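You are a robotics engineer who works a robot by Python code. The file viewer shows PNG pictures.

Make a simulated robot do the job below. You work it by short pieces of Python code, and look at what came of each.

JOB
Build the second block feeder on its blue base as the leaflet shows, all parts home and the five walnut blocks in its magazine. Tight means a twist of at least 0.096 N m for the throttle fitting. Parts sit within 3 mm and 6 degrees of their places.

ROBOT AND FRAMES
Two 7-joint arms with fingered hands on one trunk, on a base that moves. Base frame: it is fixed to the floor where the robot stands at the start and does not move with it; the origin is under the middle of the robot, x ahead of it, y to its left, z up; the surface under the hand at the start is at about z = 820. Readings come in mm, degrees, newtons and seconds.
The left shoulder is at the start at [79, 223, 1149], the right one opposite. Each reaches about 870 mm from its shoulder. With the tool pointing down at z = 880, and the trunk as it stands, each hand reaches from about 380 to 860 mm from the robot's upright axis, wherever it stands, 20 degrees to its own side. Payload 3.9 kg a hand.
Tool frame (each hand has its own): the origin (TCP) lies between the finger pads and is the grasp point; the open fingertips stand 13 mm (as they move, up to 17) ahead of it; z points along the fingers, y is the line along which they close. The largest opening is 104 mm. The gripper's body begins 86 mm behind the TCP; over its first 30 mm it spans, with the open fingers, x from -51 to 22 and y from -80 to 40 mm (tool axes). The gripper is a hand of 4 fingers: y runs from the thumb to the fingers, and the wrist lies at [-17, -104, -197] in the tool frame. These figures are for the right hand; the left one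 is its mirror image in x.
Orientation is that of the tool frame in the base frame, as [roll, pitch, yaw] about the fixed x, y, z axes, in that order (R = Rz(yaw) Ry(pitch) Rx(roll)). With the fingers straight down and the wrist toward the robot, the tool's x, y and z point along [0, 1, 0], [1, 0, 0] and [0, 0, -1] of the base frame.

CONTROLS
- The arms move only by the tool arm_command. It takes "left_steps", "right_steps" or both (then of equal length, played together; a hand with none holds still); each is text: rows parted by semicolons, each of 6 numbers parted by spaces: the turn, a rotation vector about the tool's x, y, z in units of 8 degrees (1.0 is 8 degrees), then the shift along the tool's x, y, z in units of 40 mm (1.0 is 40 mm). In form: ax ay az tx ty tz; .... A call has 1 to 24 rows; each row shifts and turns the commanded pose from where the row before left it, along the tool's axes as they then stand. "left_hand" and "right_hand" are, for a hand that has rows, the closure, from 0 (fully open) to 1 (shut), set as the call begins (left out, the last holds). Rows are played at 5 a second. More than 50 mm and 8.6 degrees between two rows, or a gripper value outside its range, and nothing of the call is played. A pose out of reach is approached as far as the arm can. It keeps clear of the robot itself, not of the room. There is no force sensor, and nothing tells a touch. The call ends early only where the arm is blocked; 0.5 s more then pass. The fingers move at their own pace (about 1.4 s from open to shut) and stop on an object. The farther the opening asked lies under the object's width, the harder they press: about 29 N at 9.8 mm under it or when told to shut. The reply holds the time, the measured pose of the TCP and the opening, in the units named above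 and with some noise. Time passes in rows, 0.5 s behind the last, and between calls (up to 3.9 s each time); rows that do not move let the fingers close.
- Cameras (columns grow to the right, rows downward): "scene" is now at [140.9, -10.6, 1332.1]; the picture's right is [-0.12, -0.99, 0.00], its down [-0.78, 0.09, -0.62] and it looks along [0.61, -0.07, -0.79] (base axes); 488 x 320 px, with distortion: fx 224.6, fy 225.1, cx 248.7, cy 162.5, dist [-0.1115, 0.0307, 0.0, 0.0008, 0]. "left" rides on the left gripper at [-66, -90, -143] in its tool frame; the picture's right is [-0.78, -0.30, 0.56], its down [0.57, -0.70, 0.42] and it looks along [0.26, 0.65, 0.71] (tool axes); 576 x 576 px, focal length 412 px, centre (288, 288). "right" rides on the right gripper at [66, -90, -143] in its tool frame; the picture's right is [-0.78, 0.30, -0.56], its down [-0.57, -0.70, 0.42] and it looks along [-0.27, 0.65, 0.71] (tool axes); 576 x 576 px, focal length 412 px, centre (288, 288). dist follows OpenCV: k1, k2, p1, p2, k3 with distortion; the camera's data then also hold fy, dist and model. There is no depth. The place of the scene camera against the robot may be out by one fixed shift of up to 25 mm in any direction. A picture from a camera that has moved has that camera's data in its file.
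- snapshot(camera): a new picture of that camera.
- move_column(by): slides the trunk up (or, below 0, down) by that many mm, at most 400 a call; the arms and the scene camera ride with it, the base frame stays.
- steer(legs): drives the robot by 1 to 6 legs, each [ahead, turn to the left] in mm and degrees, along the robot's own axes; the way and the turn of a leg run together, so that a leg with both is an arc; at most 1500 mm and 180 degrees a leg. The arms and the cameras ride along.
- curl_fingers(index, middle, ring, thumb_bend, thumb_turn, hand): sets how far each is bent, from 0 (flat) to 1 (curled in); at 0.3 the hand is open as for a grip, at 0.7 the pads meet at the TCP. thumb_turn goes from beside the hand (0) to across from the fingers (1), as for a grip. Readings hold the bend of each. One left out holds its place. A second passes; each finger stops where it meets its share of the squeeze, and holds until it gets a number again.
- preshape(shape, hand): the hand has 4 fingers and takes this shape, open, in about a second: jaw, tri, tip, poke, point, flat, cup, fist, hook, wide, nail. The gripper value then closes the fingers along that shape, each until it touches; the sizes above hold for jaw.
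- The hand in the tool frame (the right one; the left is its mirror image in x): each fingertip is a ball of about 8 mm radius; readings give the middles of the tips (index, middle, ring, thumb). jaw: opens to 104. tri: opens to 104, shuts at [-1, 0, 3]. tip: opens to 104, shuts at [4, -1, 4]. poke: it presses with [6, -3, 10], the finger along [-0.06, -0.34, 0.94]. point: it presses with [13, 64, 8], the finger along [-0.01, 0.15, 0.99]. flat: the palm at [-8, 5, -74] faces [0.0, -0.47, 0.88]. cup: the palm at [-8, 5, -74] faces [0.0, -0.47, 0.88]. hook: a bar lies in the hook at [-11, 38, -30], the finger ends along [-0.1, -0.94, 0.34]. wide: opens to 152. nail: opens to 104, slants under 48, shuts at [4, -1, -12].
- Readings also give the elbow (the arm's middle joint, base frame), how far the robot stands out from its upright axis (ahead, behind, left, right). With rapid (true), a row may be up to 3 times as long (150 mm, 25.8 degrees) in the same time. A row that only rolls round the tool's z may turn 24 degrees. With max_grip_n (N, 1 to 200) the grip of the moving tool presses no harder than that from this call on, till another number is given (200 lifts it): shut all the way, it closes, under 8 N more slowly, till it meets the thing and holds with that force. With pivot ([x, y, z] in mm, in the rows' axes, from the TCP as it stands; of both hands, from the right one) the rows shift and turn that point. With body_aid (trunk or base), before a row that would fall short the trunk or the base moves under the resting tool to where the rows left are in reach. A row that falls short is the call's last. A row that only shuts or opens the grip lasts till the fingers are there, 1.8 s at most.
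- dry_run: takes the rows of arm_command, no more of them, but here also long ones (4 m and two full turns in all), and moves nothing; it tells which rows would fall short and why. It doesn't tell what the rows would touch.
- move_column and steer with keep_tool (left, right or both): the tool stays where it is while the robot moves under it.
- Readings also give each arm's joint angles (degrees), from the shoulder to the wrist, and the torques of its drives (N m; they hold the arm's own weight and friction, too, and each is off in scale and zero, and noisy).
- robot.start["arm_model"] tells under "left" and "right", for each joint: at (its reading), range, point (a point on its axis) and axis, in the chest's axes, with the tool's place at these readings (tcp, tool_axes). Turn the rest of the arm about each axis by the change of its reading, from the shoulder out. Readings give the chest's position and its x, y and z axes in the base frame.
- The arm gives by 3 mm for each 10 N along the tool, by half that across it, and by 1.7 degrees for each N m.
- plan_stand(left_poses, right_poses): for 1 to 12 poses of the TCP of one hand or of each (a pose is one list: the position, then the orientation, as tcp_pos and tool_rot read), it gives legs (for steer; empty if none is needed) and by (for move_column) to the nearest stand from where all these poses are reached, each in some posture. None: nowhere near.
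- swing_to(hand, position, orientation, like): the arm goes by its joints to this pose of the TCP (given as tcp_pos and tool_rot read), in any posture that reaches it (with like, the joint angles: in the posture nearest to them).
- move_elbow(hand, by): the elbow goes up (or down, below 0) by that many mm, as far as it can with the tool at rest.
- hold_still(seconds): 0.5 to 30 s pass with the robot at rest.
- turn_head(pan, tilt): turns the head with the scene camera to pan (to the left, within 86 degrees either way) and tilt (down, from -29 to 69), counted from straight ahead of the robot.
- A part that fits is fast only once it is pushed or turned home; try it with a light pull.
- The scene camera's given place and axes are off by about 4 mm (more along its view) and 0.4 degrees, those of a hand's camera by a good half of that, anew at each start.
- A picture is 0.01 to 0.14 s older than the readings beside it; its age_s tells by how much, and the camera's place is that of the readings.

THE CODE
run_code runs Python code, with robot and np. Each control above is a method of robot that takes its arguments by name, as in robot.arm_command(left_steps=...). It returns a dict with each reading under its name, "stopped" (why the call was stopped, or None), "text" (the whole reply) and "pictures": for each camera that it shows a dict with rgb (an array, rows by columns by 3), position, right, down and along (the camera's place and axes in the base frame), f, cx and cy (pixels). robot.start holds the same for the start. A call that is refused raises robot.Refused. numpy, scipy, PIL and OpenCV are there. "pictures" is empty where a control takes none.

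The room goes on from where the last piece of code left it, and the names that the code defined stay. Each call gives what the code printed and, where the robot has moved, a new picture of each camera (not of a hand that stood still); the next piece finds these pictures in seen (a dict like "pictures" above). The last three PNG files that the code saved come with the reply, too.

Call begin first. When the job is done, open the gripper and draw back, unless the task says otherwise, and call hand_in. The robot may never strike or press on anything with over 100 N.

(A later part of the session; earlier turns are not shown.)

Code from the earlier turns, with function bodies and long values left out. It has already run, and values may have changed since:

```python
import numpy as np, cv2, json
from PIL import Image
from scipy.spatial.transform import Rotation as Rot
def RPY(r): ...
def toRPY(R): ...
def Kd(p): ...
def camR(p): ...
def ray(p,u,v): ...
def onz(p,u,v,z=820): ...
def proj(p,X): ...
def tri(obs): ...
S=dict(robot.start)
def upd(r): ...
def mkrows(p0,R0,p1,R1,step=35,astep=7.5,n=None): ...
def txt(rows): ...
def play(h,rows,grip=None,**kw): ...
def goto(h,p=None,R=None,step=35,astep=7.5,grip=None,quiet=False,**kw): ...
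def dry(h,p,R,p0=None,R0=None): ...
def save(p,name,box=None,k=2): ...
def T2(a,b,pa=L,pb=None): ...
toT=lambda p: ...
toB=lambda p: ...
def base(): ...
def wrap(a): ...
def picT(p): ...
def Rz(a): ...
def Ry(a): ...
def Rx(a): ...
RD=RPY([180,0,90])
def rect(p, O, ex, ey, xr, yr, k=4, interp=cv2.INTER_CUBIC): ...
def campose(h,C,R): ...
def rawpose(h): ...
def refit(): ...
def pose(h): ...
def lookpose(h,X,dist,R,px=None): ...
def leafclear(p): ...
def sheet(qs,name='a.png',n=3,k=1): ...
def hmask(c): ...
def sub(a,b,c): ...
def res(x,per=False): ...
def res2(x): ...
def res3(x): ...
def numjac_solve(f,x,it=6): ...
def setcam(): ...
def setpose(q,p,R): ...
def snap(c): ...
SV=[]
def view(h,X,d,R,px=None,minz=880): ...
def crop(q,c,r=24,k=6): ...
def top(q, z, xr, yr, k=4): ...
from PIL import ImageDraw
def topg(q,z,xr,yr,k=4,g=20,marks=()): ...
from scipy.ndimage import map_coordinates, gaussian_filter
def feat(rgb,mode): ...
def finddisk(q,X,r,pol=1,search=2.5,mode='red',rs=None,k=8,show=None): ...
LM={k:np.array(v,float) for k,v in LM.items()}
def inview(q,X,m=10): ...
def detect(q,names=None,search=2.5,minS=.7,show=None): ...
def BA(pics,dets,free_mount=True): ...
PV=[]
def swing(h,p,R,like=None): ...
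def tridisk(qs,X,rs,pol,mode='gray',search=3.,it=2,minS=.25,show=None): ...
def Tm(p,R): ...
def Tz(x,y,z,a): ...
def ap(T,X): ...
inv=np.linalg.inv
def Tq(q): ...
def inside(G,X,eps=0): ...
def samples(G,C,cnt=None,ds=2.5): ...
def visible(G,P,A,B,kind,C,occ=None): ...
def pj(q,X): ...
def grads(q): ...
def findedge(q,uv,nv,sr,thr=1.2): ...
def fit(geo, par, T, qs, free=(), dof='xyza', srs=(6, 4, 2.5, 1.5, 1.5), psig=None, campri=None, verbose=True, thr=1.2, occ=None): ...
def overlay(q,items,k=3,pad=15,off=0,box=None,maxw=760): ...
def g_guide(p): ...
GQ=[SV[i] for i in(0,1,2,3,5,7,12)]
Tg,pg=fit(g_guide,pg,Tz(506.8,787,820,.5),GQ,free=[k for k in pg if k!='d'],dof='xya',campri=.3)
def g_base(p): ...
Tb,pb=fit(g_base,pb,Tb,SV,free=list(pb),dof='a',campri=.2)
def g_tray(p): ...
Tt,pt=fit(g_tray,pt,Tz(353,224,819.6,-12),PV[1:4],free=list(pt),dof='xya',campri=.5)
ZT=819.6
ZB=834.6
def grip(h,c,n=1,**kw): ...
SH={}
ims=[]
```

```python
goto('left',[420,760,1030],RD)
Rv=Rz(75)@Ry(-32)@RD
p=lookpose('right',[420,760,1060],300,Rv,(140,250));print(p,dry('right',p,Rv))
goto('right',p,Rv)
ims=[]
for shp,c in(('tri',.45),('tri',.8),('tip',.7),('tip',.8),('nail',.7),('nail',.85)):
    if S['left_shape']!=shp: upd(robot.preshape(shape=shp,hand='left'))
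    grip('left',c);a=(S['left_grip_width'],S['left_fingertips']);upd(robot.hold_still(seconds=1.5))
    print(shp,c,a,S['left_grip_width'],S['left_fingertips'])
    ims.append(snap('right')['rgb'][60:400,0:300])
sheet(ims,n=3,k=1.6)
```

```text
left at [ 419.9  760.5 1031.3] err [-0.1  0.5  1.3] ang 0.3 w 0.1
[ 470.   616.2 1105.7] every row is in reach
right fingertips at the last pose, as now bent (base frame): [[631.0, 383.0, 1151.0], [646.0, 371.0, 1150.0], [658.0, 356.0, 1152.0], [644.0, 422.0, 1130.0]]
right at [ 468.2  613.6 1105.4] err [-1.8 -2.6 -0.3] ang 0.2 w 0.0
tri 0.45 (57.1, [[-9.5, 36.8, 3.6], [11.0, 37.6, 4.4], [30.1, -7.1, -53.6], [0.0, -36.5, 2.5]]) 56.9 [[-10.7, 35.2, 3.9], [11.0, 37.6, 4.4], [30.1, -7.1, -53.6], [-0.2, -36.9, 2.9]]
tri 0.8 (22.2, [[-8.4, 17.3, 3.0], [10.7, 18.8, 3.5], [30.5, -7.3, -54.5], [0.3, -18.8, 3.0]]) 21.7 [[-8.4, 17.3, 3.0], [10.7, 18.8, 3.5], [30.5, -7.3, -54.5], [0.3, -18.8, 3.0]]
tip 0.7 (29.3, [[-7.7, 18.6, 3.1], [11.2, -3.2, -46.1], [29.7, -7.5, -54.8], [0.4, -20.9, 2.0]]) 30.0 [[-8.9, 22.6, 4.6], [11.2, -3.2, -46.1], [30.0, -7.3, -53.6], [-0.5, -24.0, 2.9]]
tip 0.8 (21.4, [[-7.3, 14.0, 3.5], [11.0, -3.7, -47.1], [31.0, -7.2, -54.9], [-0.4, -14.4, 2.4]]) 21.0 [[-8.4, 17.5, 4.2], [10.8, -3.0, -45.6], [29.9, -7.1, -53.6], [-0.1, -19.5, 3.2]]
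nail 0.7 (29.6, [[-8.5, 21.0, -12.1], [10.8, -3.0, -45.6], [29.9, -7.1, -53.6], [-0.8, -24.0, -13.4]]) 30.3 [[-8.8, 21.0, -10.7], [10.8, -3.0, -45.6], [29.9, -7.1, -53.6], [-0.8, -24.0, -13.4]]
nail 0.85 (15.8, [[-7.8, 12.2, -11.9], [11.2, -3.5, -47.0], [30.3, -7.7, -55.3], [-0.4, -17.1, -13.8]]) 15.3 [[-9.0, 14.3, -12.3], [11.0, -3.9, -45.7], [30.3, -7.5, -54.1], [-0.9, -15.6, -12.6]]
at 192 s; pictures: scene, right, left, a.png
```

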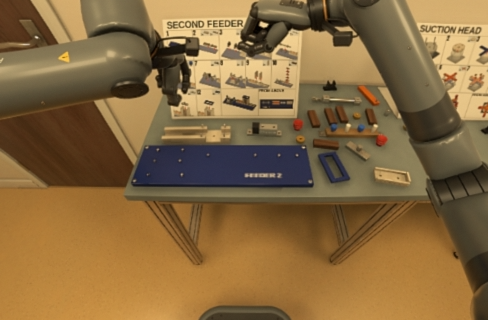

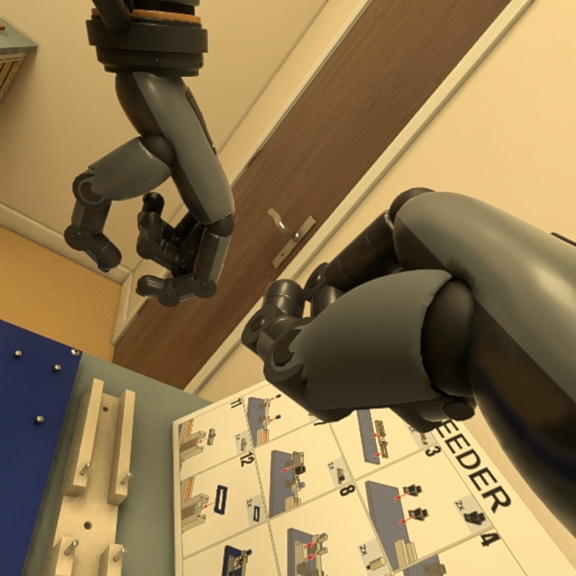

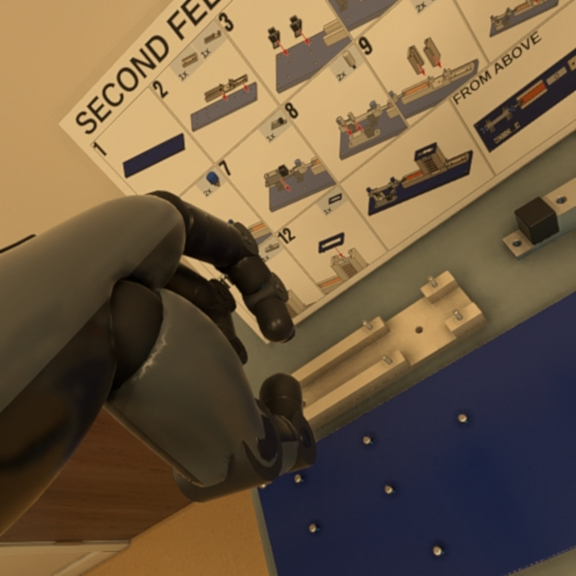

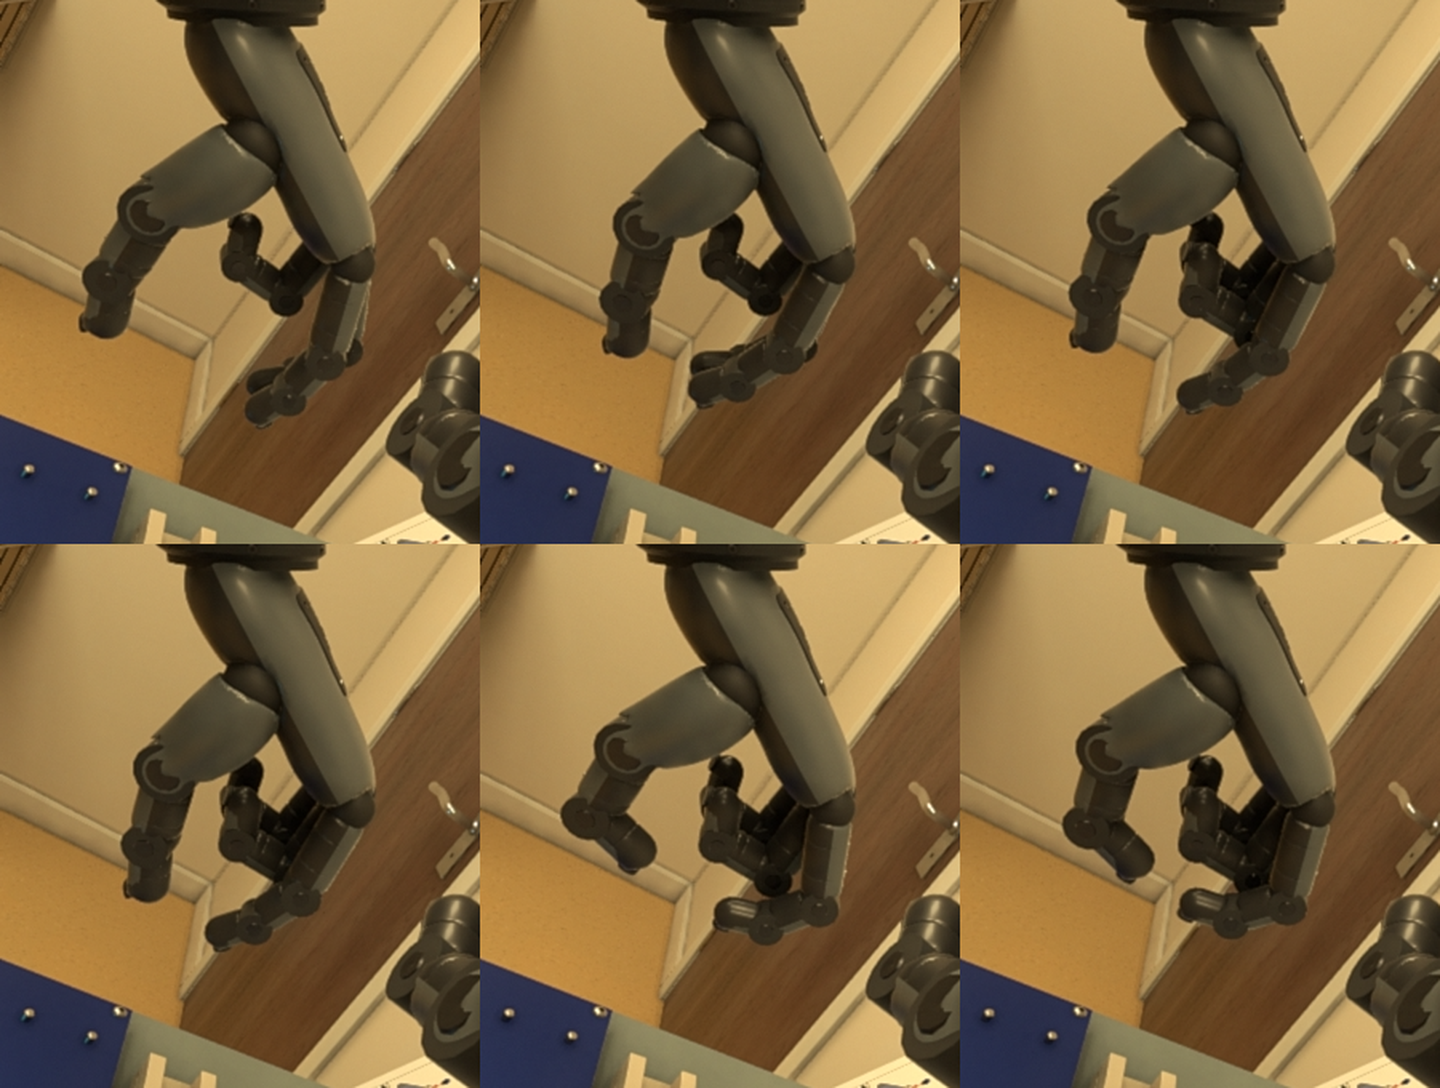

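```python
def side(q,Tt,x=-8,k=3.6,yr=(-75,75),zr=(-100,25)):
    O=ap(Tt,[x,0,0]);im=Image.fromarray(rect(q,O,Tt[:3,1],-Tt[:3,2],yr,(-zr[1],-zr[0]),k));d=ImageDraw.Draw(im)
    for y in range(-70,71,10):
        for z in range(-100,21,10):
            u=(y-yr[0])*k;v=(z-zr[0])*k;d.ellipse([u-1,v-1,u+1,v+1],fill=(0,255,255))
            if y==-70:d.text((0,v-5),str(z),fill=(0,255,255))
        d.text(((y-yr[0])*k-8,0),str(y),fill=(0,255,255))
    return np.array(im)
Rv=Rz(75)@Ry(-40)@RD
p=lookpose('right',[420,752,1030],260,Rv,(140,250));print(p)
goto('right',p,Rv)
ims=[];HS={}
for shp,c in(('nail',.75),('tip',.75),('tri',.75)):
    upd(robot.preshape(shape=shp,hand='left'))
    grip('left',c);upd(robot.hold_still(seconds=1.5));ql=snap('left');q=snap('right');HS[shp]=(q,ql)
    ims.append(side(q,Tq(ql)))
print(ap(inv(Tq(ql)),q['position']))
sheet(ims,n=3,k=1)
goto('right',[420,400,1100],RD)
```

```text
[ 476.3  641.1 1047.3]
right at [ 476.   640.  1047.8] err [-0.3 -1.2  0.6] ang 0.4 w 0.0
[-254.7  -49.8  -69.1]
right at [ 421.5  401.  1099.3] err [ 1.5  1.  -0.7] ang 0.5 w 0.0
at 209 s; pictures: scene, right, left, a.png
```

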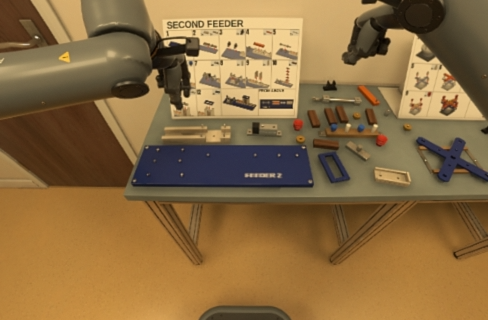

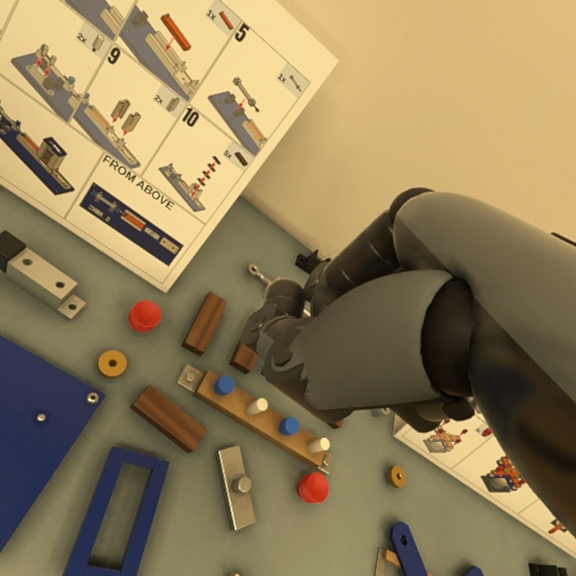

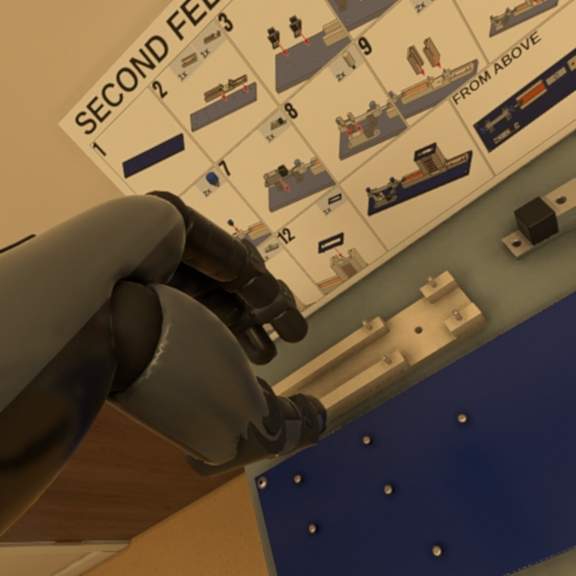

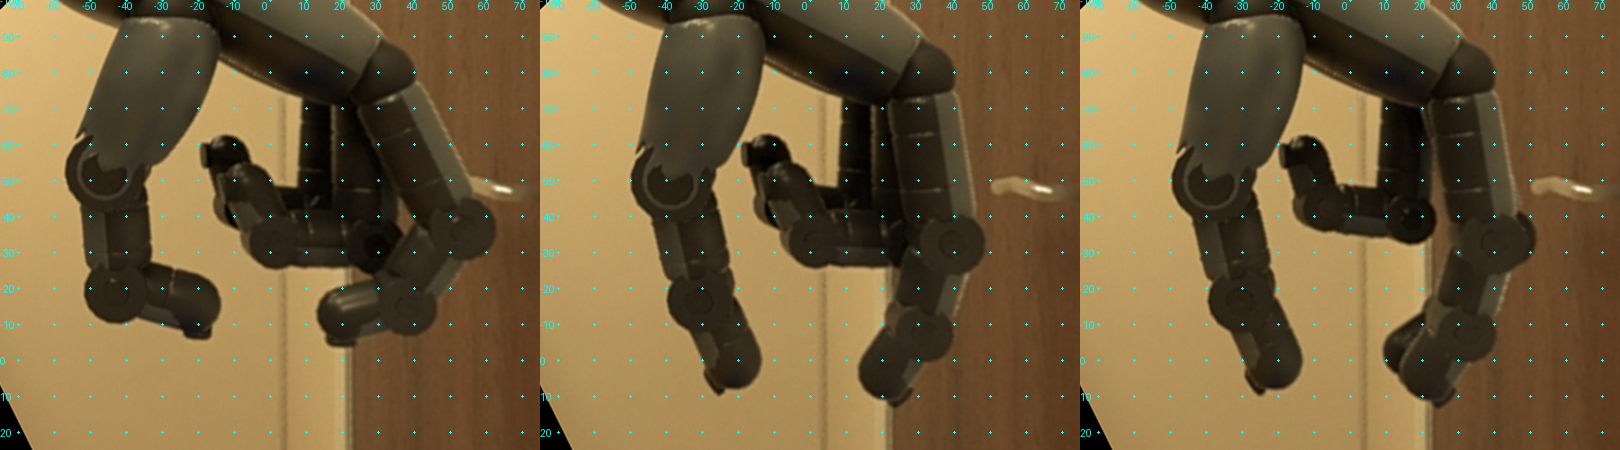

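```python
Tb=Tz(420.35,659.8,0,-.30)
PIN={k:ap(inv(Tb),v) for k,v in LM.items()}
print({k:v[:2].round(2).tolist() for k,v in PIN.items()})
def shiftG(G,d):
    d=np.array(d,float);o={}
    o['box']=[(b[0]+d[0],b[1]+d[0],b[2]+d[1],b[3]+d[1],b[4]+d[2],b[5]+d[2]) for b in G.get('box',[])]
    o['cyl']=[]
    for ax,c1,c2,a0,a1,r in G.get('cyl',[]):
        i,j=[k for k in range(3) if k!=ax];o['cyl'].append((ax,c1+d[i],c2+d[j],a0+d[ax],a1+d[ax],r))
    o['circ']=[(x+d[0],y+d[1],z+d[2],r) for x,y,z,r in G.get('circ',[])]
    return o
def joinG(*Gs): return {k:sum([list(G.get(k,[])) for G in Gs],[]) for k in('box','cyl','circ')}
GBASE=dict(box=[(-92.94,42.46,-215.96,263.22,ZT,ZB)],circ=[(v[0],v[1],v[2],2.65) for k,v in PIN.items() if k[0]!='s'])
PLACED={}
def world(): return joinG(GBASE,*PLACED.values())
def jawmask(h):
    m=np.full((576,576),255,np.uint8);P=np.array([(0,235),(100,185),(165,180),(215,215),(255,250),(235,300),(250,370),(300,420),(310,470),(250,490),(180,480),(105,425),(0,550)],np.int32)
    if h=='right': P[:,0]=575-P[:,0]
    cv2.fillPoly(m,[P],0);return m
JM={h:jawmask(h) for h in('left','right')}
def fullmask(q):
    m=JM[q['cam']].copy();T=Tq(q)
    for i,t in enumerate(q['tips']):
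        if t[2]<-35: continue
        ends=[t,t+[0,14,-14] if i<3 else t+[0,-10,-20],[t[0],t[1]*.4+32,-36] if i<3 else [t[0],t[1]*.5-28,-50]]
        uv=pj(q,ap(T,np.array(ends,float))).astype(int)
        for a,b in zip(uv[:-1],uv[1:]): cv2.line(m,tuple(map(int,a)),tuple(map(int,b)),0,44 if i<3 else 60)
    q['mask']=m;return q
HELD={}
def loc(q,verbose=False,ref=None,sig=.55):
    if 'mask' not in q: fullmask(q)
    G,T0=ref if ref else (world(),Tb)
    occs=[]
    for h,(Gh,Th) in HELD.items():
        if h==q['cam']: occs.append((Gh,inv(Tq(q)@Th)))
    occ=(lambda X:sum(inside(Gh,ap(Ti,X),-1.5) for Gh,Ti in occs)>0) if occs else None
    T,_=fit(lambda p:G,{},T0,[q],dof='xyz',srs=(4,2.5,1.5),psig=[sig]*3+[1]*3,verbose=verbose,occ=occ)
    d=T[:3,3]-T0[:3,3];setpose(q,q['tcp']-d,q['R']);q['d']=-d
    return q
def look(h,L=True,**kw):
    q=fullmask(snap(h));return loc(q,**kw) if L else q
def delta(h,q,p,R,step=35,astep=7.5,n=None,**kw):
    return play(h,mkrows(q['tcp'],q['R'],np.array(p,float),R,step,astep,n),**kw)
def perr(q,p,R): return q['tcp']-p,np.degrees(Rot.from_matrix(q['R']@R.T).as_rotvec())
def servo(h,p,R,tol=.3,atol=.15,it=4,L=True,step=35,pr=True,**kw):
    p=np.array(p,float)
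    for i in range(it+1):
        q=look(h,L,**kw);e,a=perr(q,p,R)
        if pr: print(' servo',i,e.round(2).tolist(),a.round(2).tolist())
        if (abs(e).max()<tol and abs(a).max()<atol) or i==it: break
        delta(h,q,p,R,step)
    return q
def width2c(w): return float(np.clip(1-w/104,0,1))
def opento(h,w,wait=1.2,**kw):
    grip(h,width2c(w),**kw)
    if wait: upd(robot.hold_still(seconds=wait))
upd(robot.preshape(shape='tri',hand='left'));opento('left',62)
gp=ap(Tg,[0,-6,0]);Rg=Rz(.43)@RD
goto('left',[gp[0],gp[1],885],Rg)
q=servo('left',[gp[0],gp[1],880],Rg,verbose=True)
T1,_=fit(g_guide,pg,Tg,[q],dof='xya')
print(Tg[:3,3])
save(overlay(q,[(world(),Tb),(g_guide(pg),T1)],k=1.5,maxw=900),'a.png',k=1)
```

```text
{'c1b': [20.16, 215.24], 'c1f': [-20.1, 215.2], 'c2b': [20.2, 142.15], 'c2f': [-19.89, 142.22], 'v1': [-66.82, 219.7], 'v2': [-66.88, 127.76], 'g1': [0.0, 66.22], 'g2': [-0.01, -66.21], 't1': [0.03, -132.55], 't2': [0.03, -182.61], 'sBL': [34.45, 254.99], 'sFL': [-84.33, 254.53], 'sBR': [34.18, -207.75], 'sFR': [-84.39, -207.37]}
left at [506.8 778.6 884.4] err [ 0.9 -0.3 -0.6] ang 0.4 w 61.7
fit n [102] inl 0.80 med 0.18 pos [420.44, 660.07, -0.6] rpy [0.0, 0.0, -0.3] sd [0.09, 0.18, 0.37] {} 
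 servo 0 [0.78, -0.54, 4.97] [0.13, 0.23, -0.29]
fit n [98] inl 0.65 med 0.26 pos [420.47, 659.93, 0.31] rpy [0.0, 0.0, -0.3] sd [0.1, 0.14, 0.37] {} 
 servo 1 [-0.68, -0.35, -0.62] [-0.29, -0.32, 0.28]
fit n [103] inl 0.82 med 0.27 pos [420.94, 659.88, -0.54] rpy [0.0, 0.0, -0.3] sd [0.08, 0.14, 0.34] {} 
 servo 2 [0.07, -0.86, 0.63] [0.19, 0.13, -0.31]
fit n [100] inl 0.92 med 0.23 pos [421.43, 660.18, -0.27] rpy [0.0, 0.0, -0.3] sd [0.07, 0.12, 0.28] {} 
 servo 3 [0.3, -0.01, -0.12] [-0.1, -0.12, 0.08]
fit n [387] inl 0.80 med 0.31 pos [506.25, 784.48, 820.0] rpy [0.0, 0.0, 0.35] sd [0.03, 0.04, 0.03] {} 
[505.9 784.8 820. ]
at 216 s; pictures: scene, left, a.png
```

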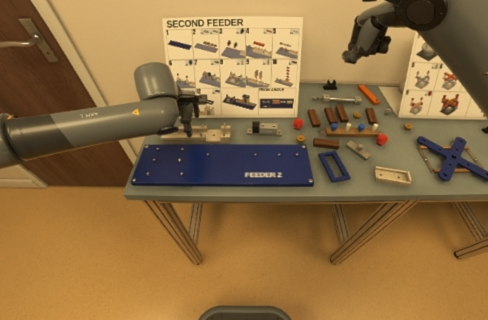

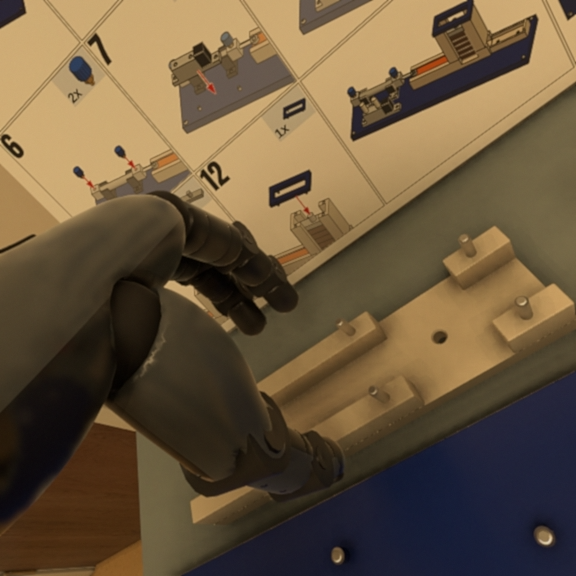

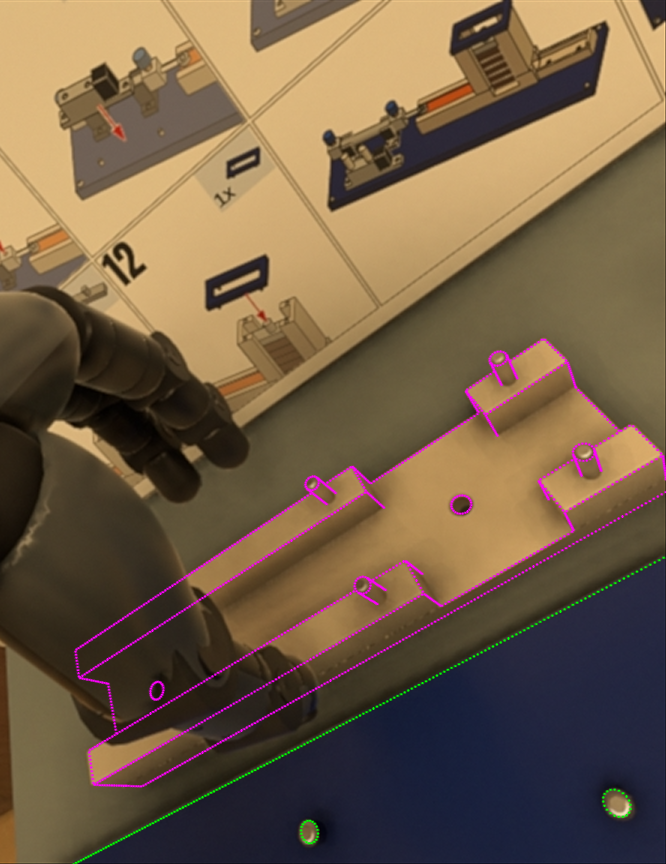

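```python
ref=(joinG(shiftG(g_guide(pg),[0,0,0])),Tg)
def st(tag):
    q=look('left',ref=ref);e,a=perr(q,np.array([gp[0],gp[1],880]),Rg);print(tag,e.round(2).tolist(),a.round(2).tolist(),q['ja']);return q
q=st('now')
upd(robot.hold_still(seconds=1));q=st('+1')
upd(robot.hold_still(seconds=2));q=st('+3')
def rel(h,d,R=None,n=None,step=35,**kw):
    q=snap(h);return play(h,mkrows(q['tcp'],q['R'],q['tcp']+np.array(d,float),q['R'] if R is None else R@q['R'],step,7.5,n),**kw)
for d in([0,0,10],[0,0,-10],[1,0,0],[1,0,0],[-1,0,0],[-1,0,0],[0,.5,0],[0,-.5,0]):
    rel('left',d);st(str(d));upd(robot.hold_still(seconds=1.5));st('   wait')
```

```text
now [0.5, 0.27, -1.18] [-0.1, -0.12, 0.08] [62.9, 62.5, -74.2, 109.5, 42.9, -62.6, 74.3]
+1 [0.52, 0.29, -1.01] [-0.09, -0.1, 0.07] [62.9, 62.5, -74.2, 109.5, 42.9, -62.6, 74.2]
+3 [0.53, 0.31, -0.97] [-0.09, -0.1, 0.07] [62.9, 62.5, -74.2, 109.5, 42.9, -62.6, 74.2]
[0, 0, 10] [-0.02, 0.72, 8.75] [-0.04, -0.07, 0.08] [63.5, 63.1, -73.5, 110.2, 44.1, -63.4, 73.7]
   wait [-0.05, 0.61, 8.19] [-0.1, -0.01, 0.06] [63.4, 63.1, -73.5, 110.2, 44.0, -63.4, 73.7]
[0, 0, -10] [0.26, 0.32, -1.55] [-0.1, 0.02, 0.06] [62.6, 62.4, -73.9, 109.5, 42.8, -62.7, 74.1]
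   wait [0.31, 0.6, -1.13] [-0.08, -0.01, 0.07] [62.6, 62.5, -73.9, 109.5, 42.8, -62.7, 74.1]
[1, 0, 0] [1.43, 0.6, -1.45] [-0.03, -0.01, 0.04] [62.7, 62.3, -73.9, 109.2, 42.9, -62.7, 73.9]
   wait [1.52, 0.55, -1.4] [-0.04, -0.02, 0.05] [62.7, 62.3, -73.9, 109.2, 42.9, -62.7, 74.0]
[1, 0, 0] [2.54, 0.75, -1.47] [-0.03, -0.03, 0.13] [62.7, 62.1, -73.9, 108.9, 42.9, -62.6, 73.8]
   wait [2.53, 0.51, -1.45] [-0.03, -0.04, 0.12] [62.7, 62.1, -73.9, 109.0, 42.9, -62.6, 73.8]
[-1, 0, 0] [0.9, 0.23, -0.87] [-0.01, -0.04, 0.05] [62.6, 62.4, -73.9, 109.4, 42.9, -62.8, 74.0]
   wait [0.87, 0.33, -0.87] [-0.01, -0.04, 0.05] [62.6, 62.4, -73.9, 109.4, 42.9, -62.8, 74.0]
[-1, 0, 0] [-0.03, 0.29, -1.05] [-0.11, -0.04, 0.06] [62.6, 62.5, -73.9, 109.6, 42.8, -62.8, 74.1]
   wait [-0.05, 0.35, -1.02] [-0.11, -0.04, 0.06] [62.6, 62.5, -73.9, 109.6, 42.8, -62.8, 74.1]
[0, 0.5, 0] [-0.04, 0.33, -1.04] [-0.11, -0.04, 0.06] [62.6, 62.5, -73.9, 109.6, 42.8, -62.8, 74.1]
   wait [-0.04, 0.36, -1.03] [-0.11, -0.04, 0.06] [62.6, 62.5, -73.9, 109.6, 42.8, -62.8, 74.1]
[0, -0.5, 0] [0.09, 0.27, -2.15] [-0.09, -0.01, 0.06] [62.5, 62.4, -73.9, 109.5, 42.7, -62.7, 74.1]
   wait [0.25, 0.33, -1.63] [-0.09, -0.02, 0.07] [62.5, 62.4, -73.9, 109.5, 42.7, -62.8, 74.1]
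at 235 s; pictures: scene
```

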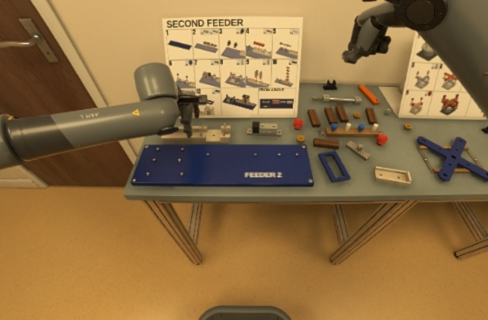

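```python
Z6=np.zeros(6)
def delta(h,q,p,R,step=35,astep=7.5,n=None,settle=3,gain=1.,**kw):
    p=q['tcp']+gain*(np.array(p,float)-q['tcp']);R=Rot.from_rotvec(gain*Rot.from_matrix(R@q['R'].T).as_rotvec()).as_matrix()@q['R']
    return play(h,mkrows(q['tcp'],q['R'],p,R,step,astep,n)+[Z6]*settle,**kw)
def servo(h,p,R,tol=.35,atol=.2,it=4,L=True,step=35,pr=False,**kw):
    p=np.array(p,float)
    for i in range(it+1):
        q=look(h,L,**kw);e,a=perr(q,p,R)
        if (abs(e[:2]).max()<tol and abs(e[2])<2*tol and abs(a).max()<atol) or i==it: break
        if pr: print(' servo',i,e.round(2).tolist(),a.round(2).tolist())
        delta(h,q,p,R,step,gain=1. if np.linalg.norm(e)>3 else .7)
    print(' servo end',i,q['tcp'].round(1).tolist(),e.round(2).tolist(),a.round(2).tolist())
    return q
def tips(h): print(h,'w',S[h+'_grip_width'],S[h+'_fingertips'],S[h+'_bend'])
opento('left',58)
q=servo('left',[gp[0]+1,gp[1],862],Rg,step=8,ref=ref)
delta('left',q,[gp[0]+1,gp[1],844.2],Rg,step=6)
q=look('left',ref=ref);print(q['tcp']);tips('left')
grip('left',1,n=1,max_grip_n=18);upd(robot.hold_still(seconds=1));tips('left')
q=look('left');print(q['tcp'])
T1,_=fit(g_guide,pg,Tg,[q],dof='xyzrpa',psig=[2,2,.5,1,1,2])
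save(overlay(q,[(g_guide(pg),T1)],k=2,maxw=900),'a.png',k=1)
```

```text
servo end 4 [506.5, 779.5, 862.8] [-0.41, 0.61, 0.79] [-0.09, -0.06, 0.06]
[507.6 778.3 844.8]
left w 57.4 [[-10.2, 36.2, 3.7], [10.4, 37.2, 4.3], [30.3, -7.5, -54.1], [0.9, -37.6, 2.6]] [0.48, 0.47, 0.95, 0.48, 1.0]
left w 42.5 [[-9.3, 29.3, 4.1], [11.3, 28.2, 4.2], [30.5, -5.0, -64.5], [-0.1, -32.0, 2.8]] [0.54, 0.54, 1.0, 0.55, 1.0]
[507.3 777.9 845.1]
fit n [347] inl 0.84 med 0.21 pos [506.19, 784.83, 820.81] rpy [-0.08, 0.14, 0.09] sd [0.07, 0.03, 0.1, 0.07, 0.12, 0.04] {}
at 245 s; pictures: scene, left, a.png
```

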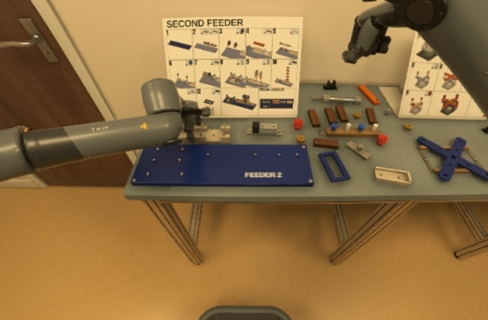

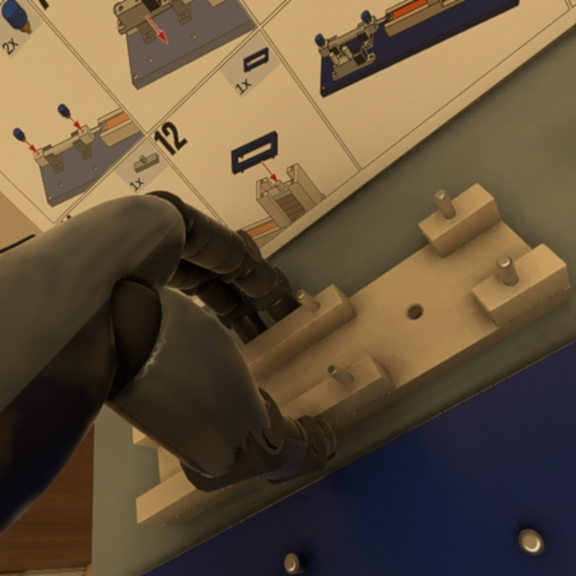

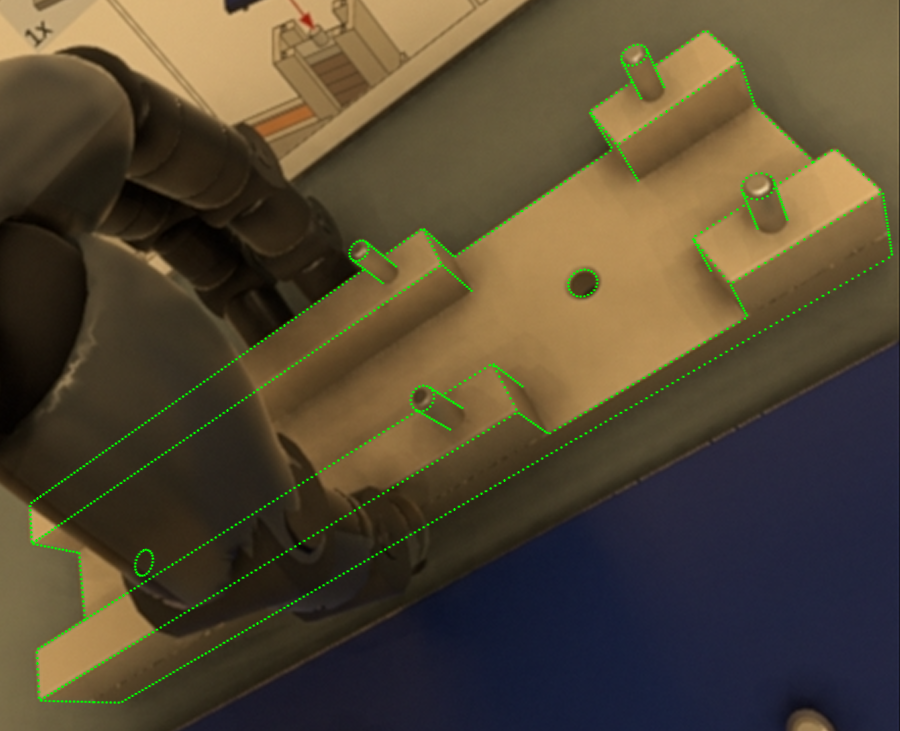

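```python
Th0=inv(Tq(q))@T1
def inhand(h,geo,par,Th,q=None,psig=(3,3,3,4,4,4),srs=(6,4,2.5,1.5,1.5),name='a.png',k=2,**kw):
    q=q or fullmask(snap(h))
    T,_=fit(geo,par,Tq(q)@Th,[q],dof='xyzrpa',psig=psig,srs=srs,**kw)
    Tn=inv(Tq(q))@T;d=inv(Th)@Tn
    print(' in hand',Tn[:3,3].round(2).tolist(),'change',d[:3,3].round(2).tolist(),np.degrees(Rot.from_matrix(d[:3,:3]).as_rotvec()).round(2).tolist())
    HELD[h]=(geo(par),Tn)
    if name: save(overlay(q,[(geo(par),T)],k=k,maxw=700),name,k=1)
    return Tn
rel('left',[2,0,40],step=8);upd(robot.hold_still(seconds=1))
Th=inhand('left',g_guide,pg,Th0);tips('left')
```

```text
fit n [358] inl 0.86 med 0.20 pos [508.64, 784.92, 861.66] rpy [-0.16, 0.28, 0.26] sd [0.07, 0.03, 0.09, 0.06, 0.11, 0.04] {} 
 in hand [6.87, -1.25, 24.2] change [-0.18, -0.1, 0.09] [-0.11, 0.13, 0.16]
left w 42.5 [[-9.3, 29.3, 4.1], [11.3, 28.2, 4.2], [30.5, -5.0, -64.5], [-0.1, -32.0, 2.8]] [0.53, 0.54, 1.0, 0.55, 1.0]
at 248 s; pictures: scene, left, a.png
```

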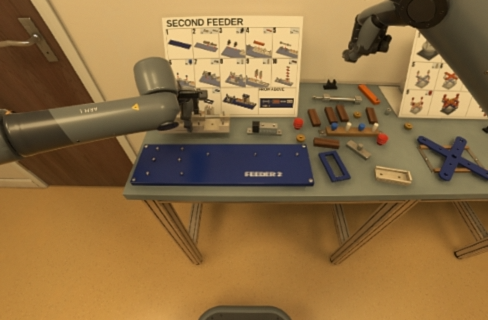

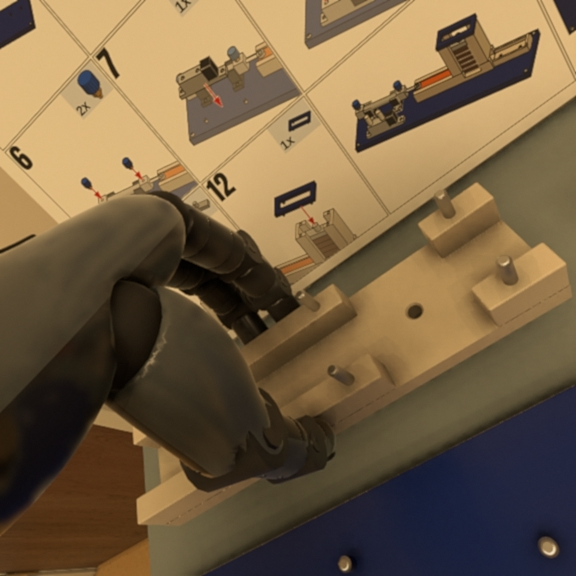

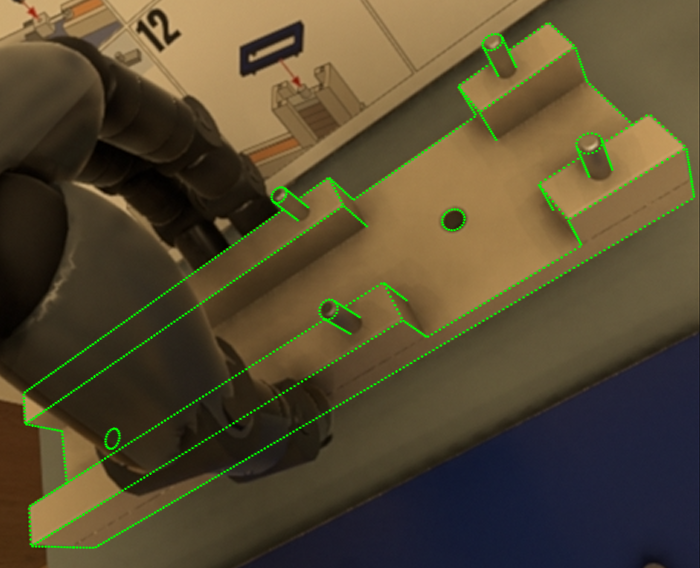

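```python
for k_ in('f','h','ph'): pg[k_]+=.4
Th=Th@Tz(0,0,-.4,0);HELD['left']=(g_guide(pg),Th)
TGg=Tb@Tz(0,0,ZB,0)
def toolfor(Tp,Th,dz=0):
    T=Tp@inv(Th);return T[:3,3]+[0,0,dz],T[:3,:3]
p,R=toolfor(TGg,Th,28);goto('left',p,R,step=25)
p,R=toolfor(TGg,Th,15);goto('left',p,R,step=8)
Rv=Rz(55)@Ry(-5)@RD
p=lookpose('right',[420,580,840],270,Rv,(150,300));print(p,dry('right',p,Rv))
goto('right',p,Rv)
def measure(geo,par,T,cams,Tgoal=None,dof='xyzrpa',name='a.png',psig=(3,3,3,3,3,3),k=2,srs=(6,4,2.5,1.5,1.5),maxw=700,ref=None,verbose=True):
    qs=[look(c,ref=ref) for c in cams]
    T,_=fit(geo,par,T,qs,dof=dof,psig=psig,campri=.2,srs=srs,verbose=verbose)
    if Tgoal is not None:
        d=inv(Tgoal)@T;print(' off goal',d[:3,3].round(2).tolist(),np.degrees(Rot.from_matrix(d[:3,:3]).as_rotvec()).round(2).tolist(),'cam shifts',[q['d'].round(1).tolist() for q in qs],fit.off.round(1).tolist())
    if name:
        ims=[]
        for q,o in zip(qs,fit.off):
            C=ap(inv(T),q['position']);uv=pj(q,ap(T,samples(geo(par),C)[0]));box=np.clip(np.r_[uv.min(0)-35,uv.max(0)+35],0,576).astype(int)
            ims.append(overlay(q,[(geo(par),T),ref or (world(),Tb)],k=k,off=o,box=box,maxw=maxw))
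        sheet(ims,name,n=len(ims))
    return T,qs
q=snap('left')
T,qs=measure(g_guide,pg,Tq(q)@Th,['left','right'],TGg)
```

```text
left at [419.7 654.2 884.2] err [-1.8  1.3 -3. ] ang 0.6 w 42.5
left at [421.2 652.1 874.9] err [-0.2 -0.8  0.8] ang 0.3 w 42.2
[438.6 499.7 928.6] every row is in reach
right fingertips at the last pose, as now bent (base frame): [[573.0, 310.0, 984.0], [582.0, 293.0, 983.0], [590.0, 276.0, 988.0], [587.0, 335.0, 948.0]]
right at [435.9 499.9 928.4] err [-2.6  0.2 -0.2] ang 0.6 w 0.0
fit n [367, 431] inl 0.84 med 0.26 pos [419.62, 658.26, 850.63] rpy [-0.15, 0.14, 0.39] sd [0.15, 0.15, 0.17, 0.05, 0.09, 0.03] {} off 0.4
 off goal [-0.72, -1.54, 16.03] [-0.15, 0.14, 0.69] cam shifts [[0.1, 0.1, 0.3], [0.3, -0.8, 0.1]] [[-0.0, -0.4, -0.1], [0.0, 0.4, 0.1]]
at 253 s; pictures: scene, right, left, a.png
```

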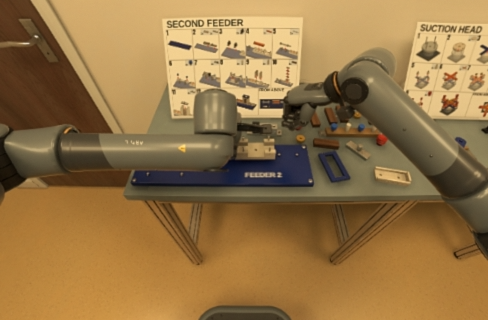

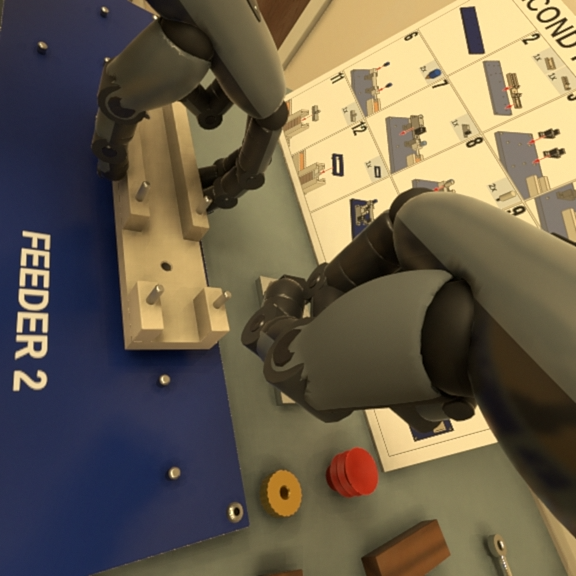

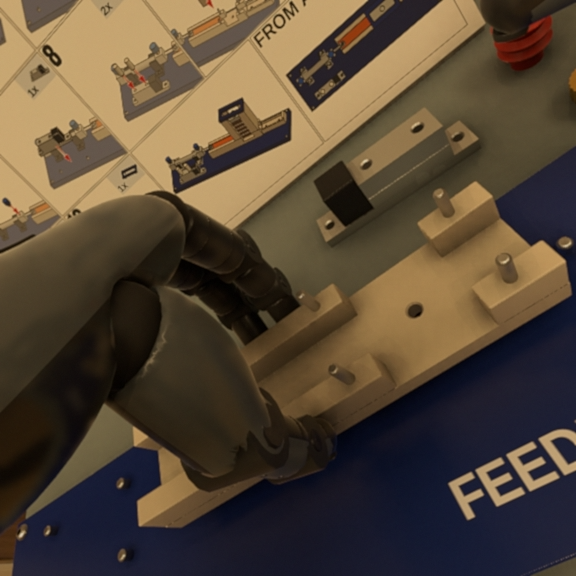

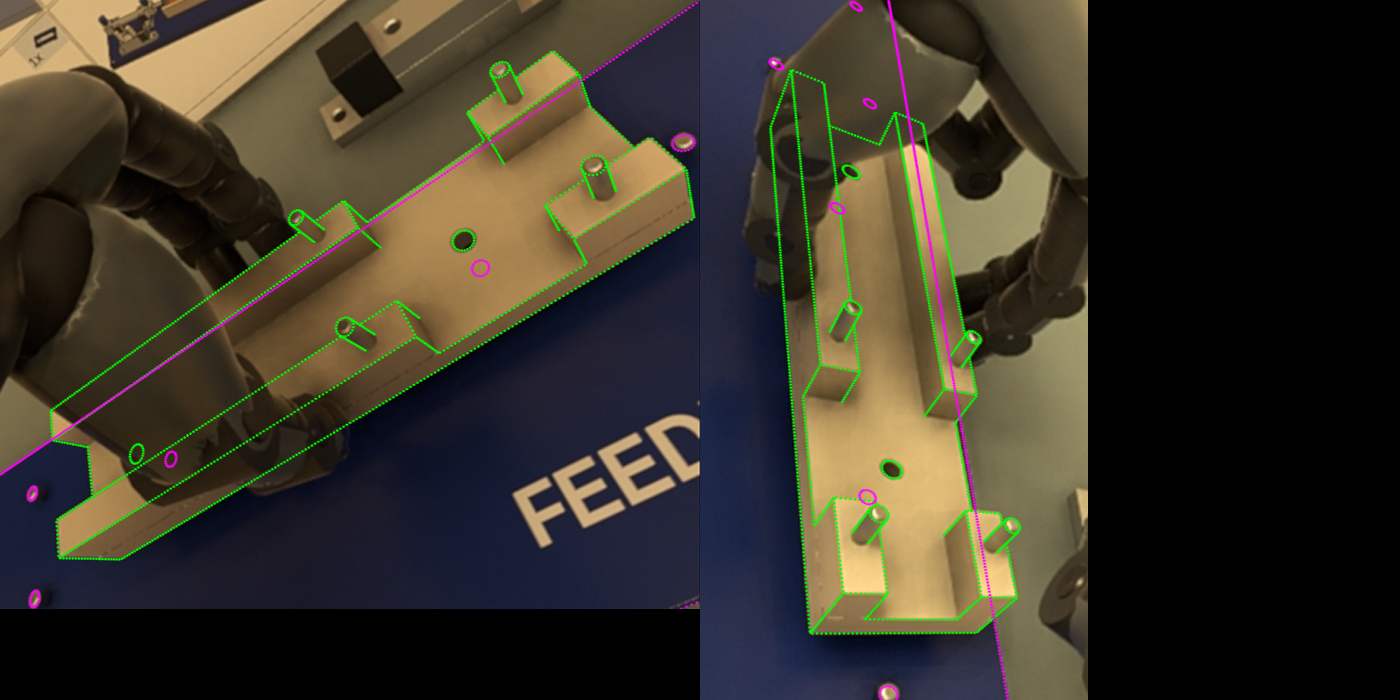

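```python
def correct(h,q,T,Tgoal,gain=1.,step=6,**kw):
    Tt=Tgoal@inv(T)@Tq(q);return delta(h,q,Tt[:3,3],Tt[:3,:3],step=step,gain=gain,astep=4,**kw)
def offs(T,Tgoal):
    d=inv(Tgoal)@T;return d[:3,3],np.degrees(Rot.from_matrix(d[:3,:3]).as_rotvec())
def pservo(h,geo,par,Tgoal,dz,cams=None,tol=.3,atol=(.5,.5,.2),it=5,name='a.png',updTh=True,**kw):
    cams=cams or [h,'right' if h=='left' else 'left'];Tg_=Tgoal@Tz(0,0,dz,0)
    for i in range(it+1):
        q=snap(h);T,qs=measure(geo,par,Tq(q)@HELD[h][1],cams,None,name=name,verbose=False,**kw)
        qh=qs[cams.index(h)] if h in cams else q
        if h in cams: setpose(qh,qh['tcp']+fit.off[cams.index(h)],qh['R'])
        if updTh: HELD[h]=(geo(par),inv(Tq(qh))@T)
        e,a=offs(T,Tg_);print(' part',i,e.round(2).tolist(),a.round(2).tolist())
        if (abs(e[:2]).max()<tol and abs(e[2])<.8 and (abs(a)<atol).all()) or i==it: break
        correct(h,qh,T,Tg_,gain=1. if np.linalg.norm(e)>3 else .7)
    return T,qs
T,qs=pservo('left',g_guide,pg,TGg,9.5,name=None)
```

```text
part 0 [-0.73, -1.56, 6.52] [-0.16, 0.16, 0.69]
 part 1 [0.26, -0.26, -0.37] [-0.13, 0.21, 0.12]
at 254 s; pictures: scene, left
```

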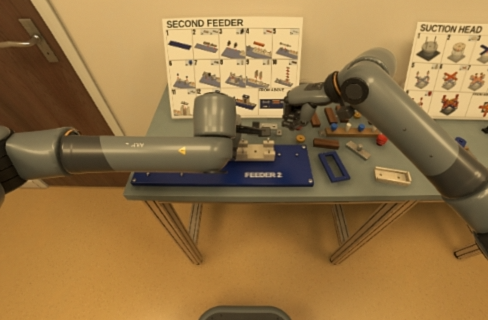

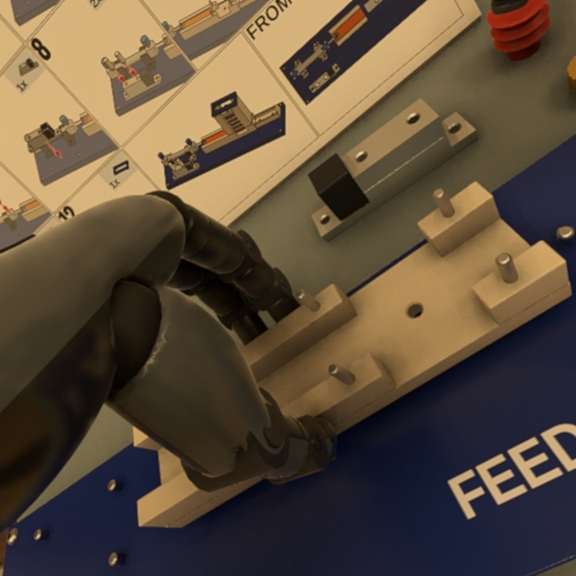

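```python
def down(h,geo,par,Tgoal,dz,cams=None,name=None,step=2,lat=(0,0),**kw):
    cams=cams or [h,'right' if h=='left' else 'left']
    q=snap(h);delta(h,q,q['tcp']+[lat[0],lat[1],-dz],q['R'],step=step)
    q=snap(h);T,qs=measure(geo,par,Tq(q)@HELD[h][1],cams,None,name=name,verbose=False,**kw)
    qh=qs[cams.index(h)] if h in cams else q
    if h in cams: setpose(qh,qh['tcp']+fit.off[cams.index(h)],qh['R'])
    Tn=inv(Tq(qh))@T;d=inv(HELD[h][1])@Tn;HELD[h]=(geo(par),Tn)
    e,a=offs(T,Tgoal);print(' down',dz,'off',e.round(2).tolist(),a.round(2).tolist(),'slip',d[:3,3].round(1).tolist(),'tcp',qh['tcp'].round(1).tolist(),'tq',S[h+'_joint torques'])
    return T,e,a
print(S['left_joint torques'])
for dz in(3,3,3):
    T,e,a=down('left',g_guide,pg,TGg,dz,name='a.png')
```

```text
[14.73, 5.93, 8.18, 2.32, -1.54, 0.03, 0.02]
 down 3 off [0.32, -0.43, 6.83] [-0.24, 0.35, 0.0] slip [-0.1, 0.0, 0.1] tcp [422.1, 652.8, 866.0] tq [14.53, 5.55, 7.69, 1.62, -1.42, 0.07, 0.05]
 down 3 off [-0.34, -0.89, 5.29] [-1.34, 0.45, -0.05] slip [-0.1, -0.3, -0.2] tcp [421.5, 652.6, 864.6] tq [14.75, 5.62, 7.95, 1.82, -1.64, 0.17, 0.08]
 down 3 off [-0.24, -0.61, 1.71] [-0.08, 0.61, -0.09] slip [-0.2, 0.4, 0.1] tcp [421.8, 652.4, 861.0] tq [14.99, 5.41, 8.4, 1.36, -1.8, 0.22, 0.03]
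at 257 s; pictures: scene, left, a.png
```

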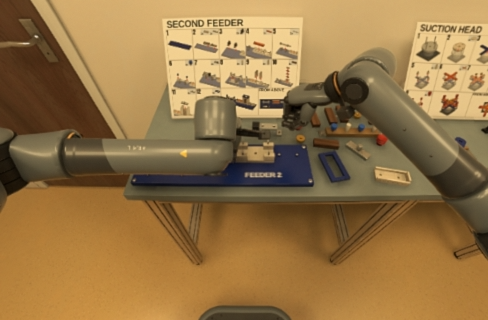

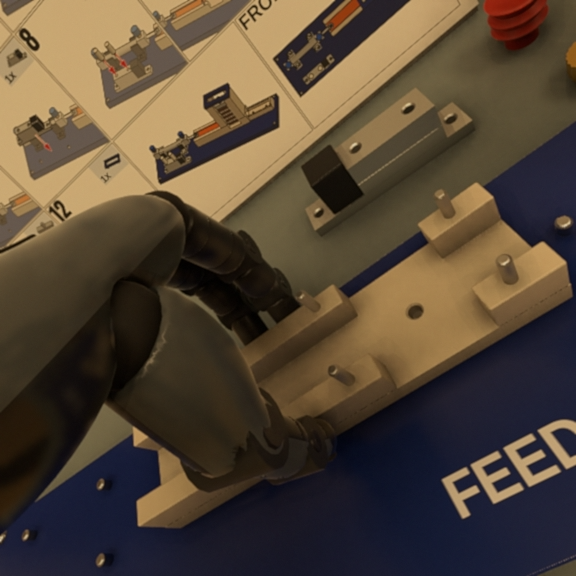

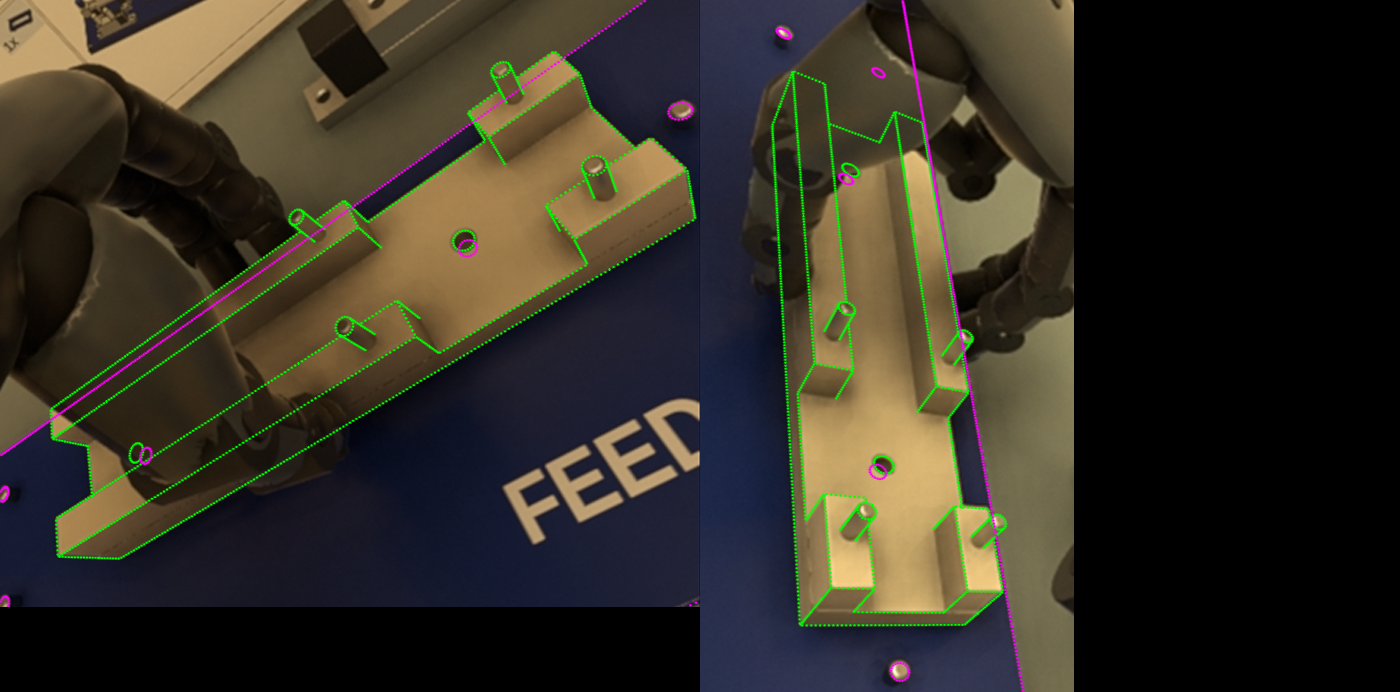

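```python
for dz in(2,2,2):
    T,e,a=down('left',g_guide,pg,TGg,dz,name=None)
tips('left')
```

```text
down 2 off [-0.33, -0.82, 1.3] [-0.15, 0.3, -0.1] slip [0.2, 0.2, 0.1] tcp [421.6, 652.1, 860.5] tq [14.14, 4.7, 7.49, 2.53, -1.33, 0.48, 0.11]
 down 2 off [-0.37, -0.12, 0.87] [-0.14, 0.29, -0.06] slip [-0.3, 0.1, 0.4] tcp [421.8, 652.7, 859.6] tq [13.21, 4.84, 6.52, 1.09, -1.04, 0.56, 0.07]
 down 2 off [-0.68, -0.58, 1.31] [-0.13, 0.38, -0.09] slip [-0.0, 0.0, 0.1] tcp [421.5, 652.2, 860.0] tq [11.71, 4.34, 5.11, 0.74, -0.69, 0.5, 0.08]
left w 42.1 [[-9.3, 29.3, 4.1], [11.3, 28.2, 4.2], [30.5, -5.0, -64.5], [-0.6, -31.9, 3.1]] [0.54, 0.54, 1.0, 0.56, 1.0]
at 260 s; pictures: scene
```

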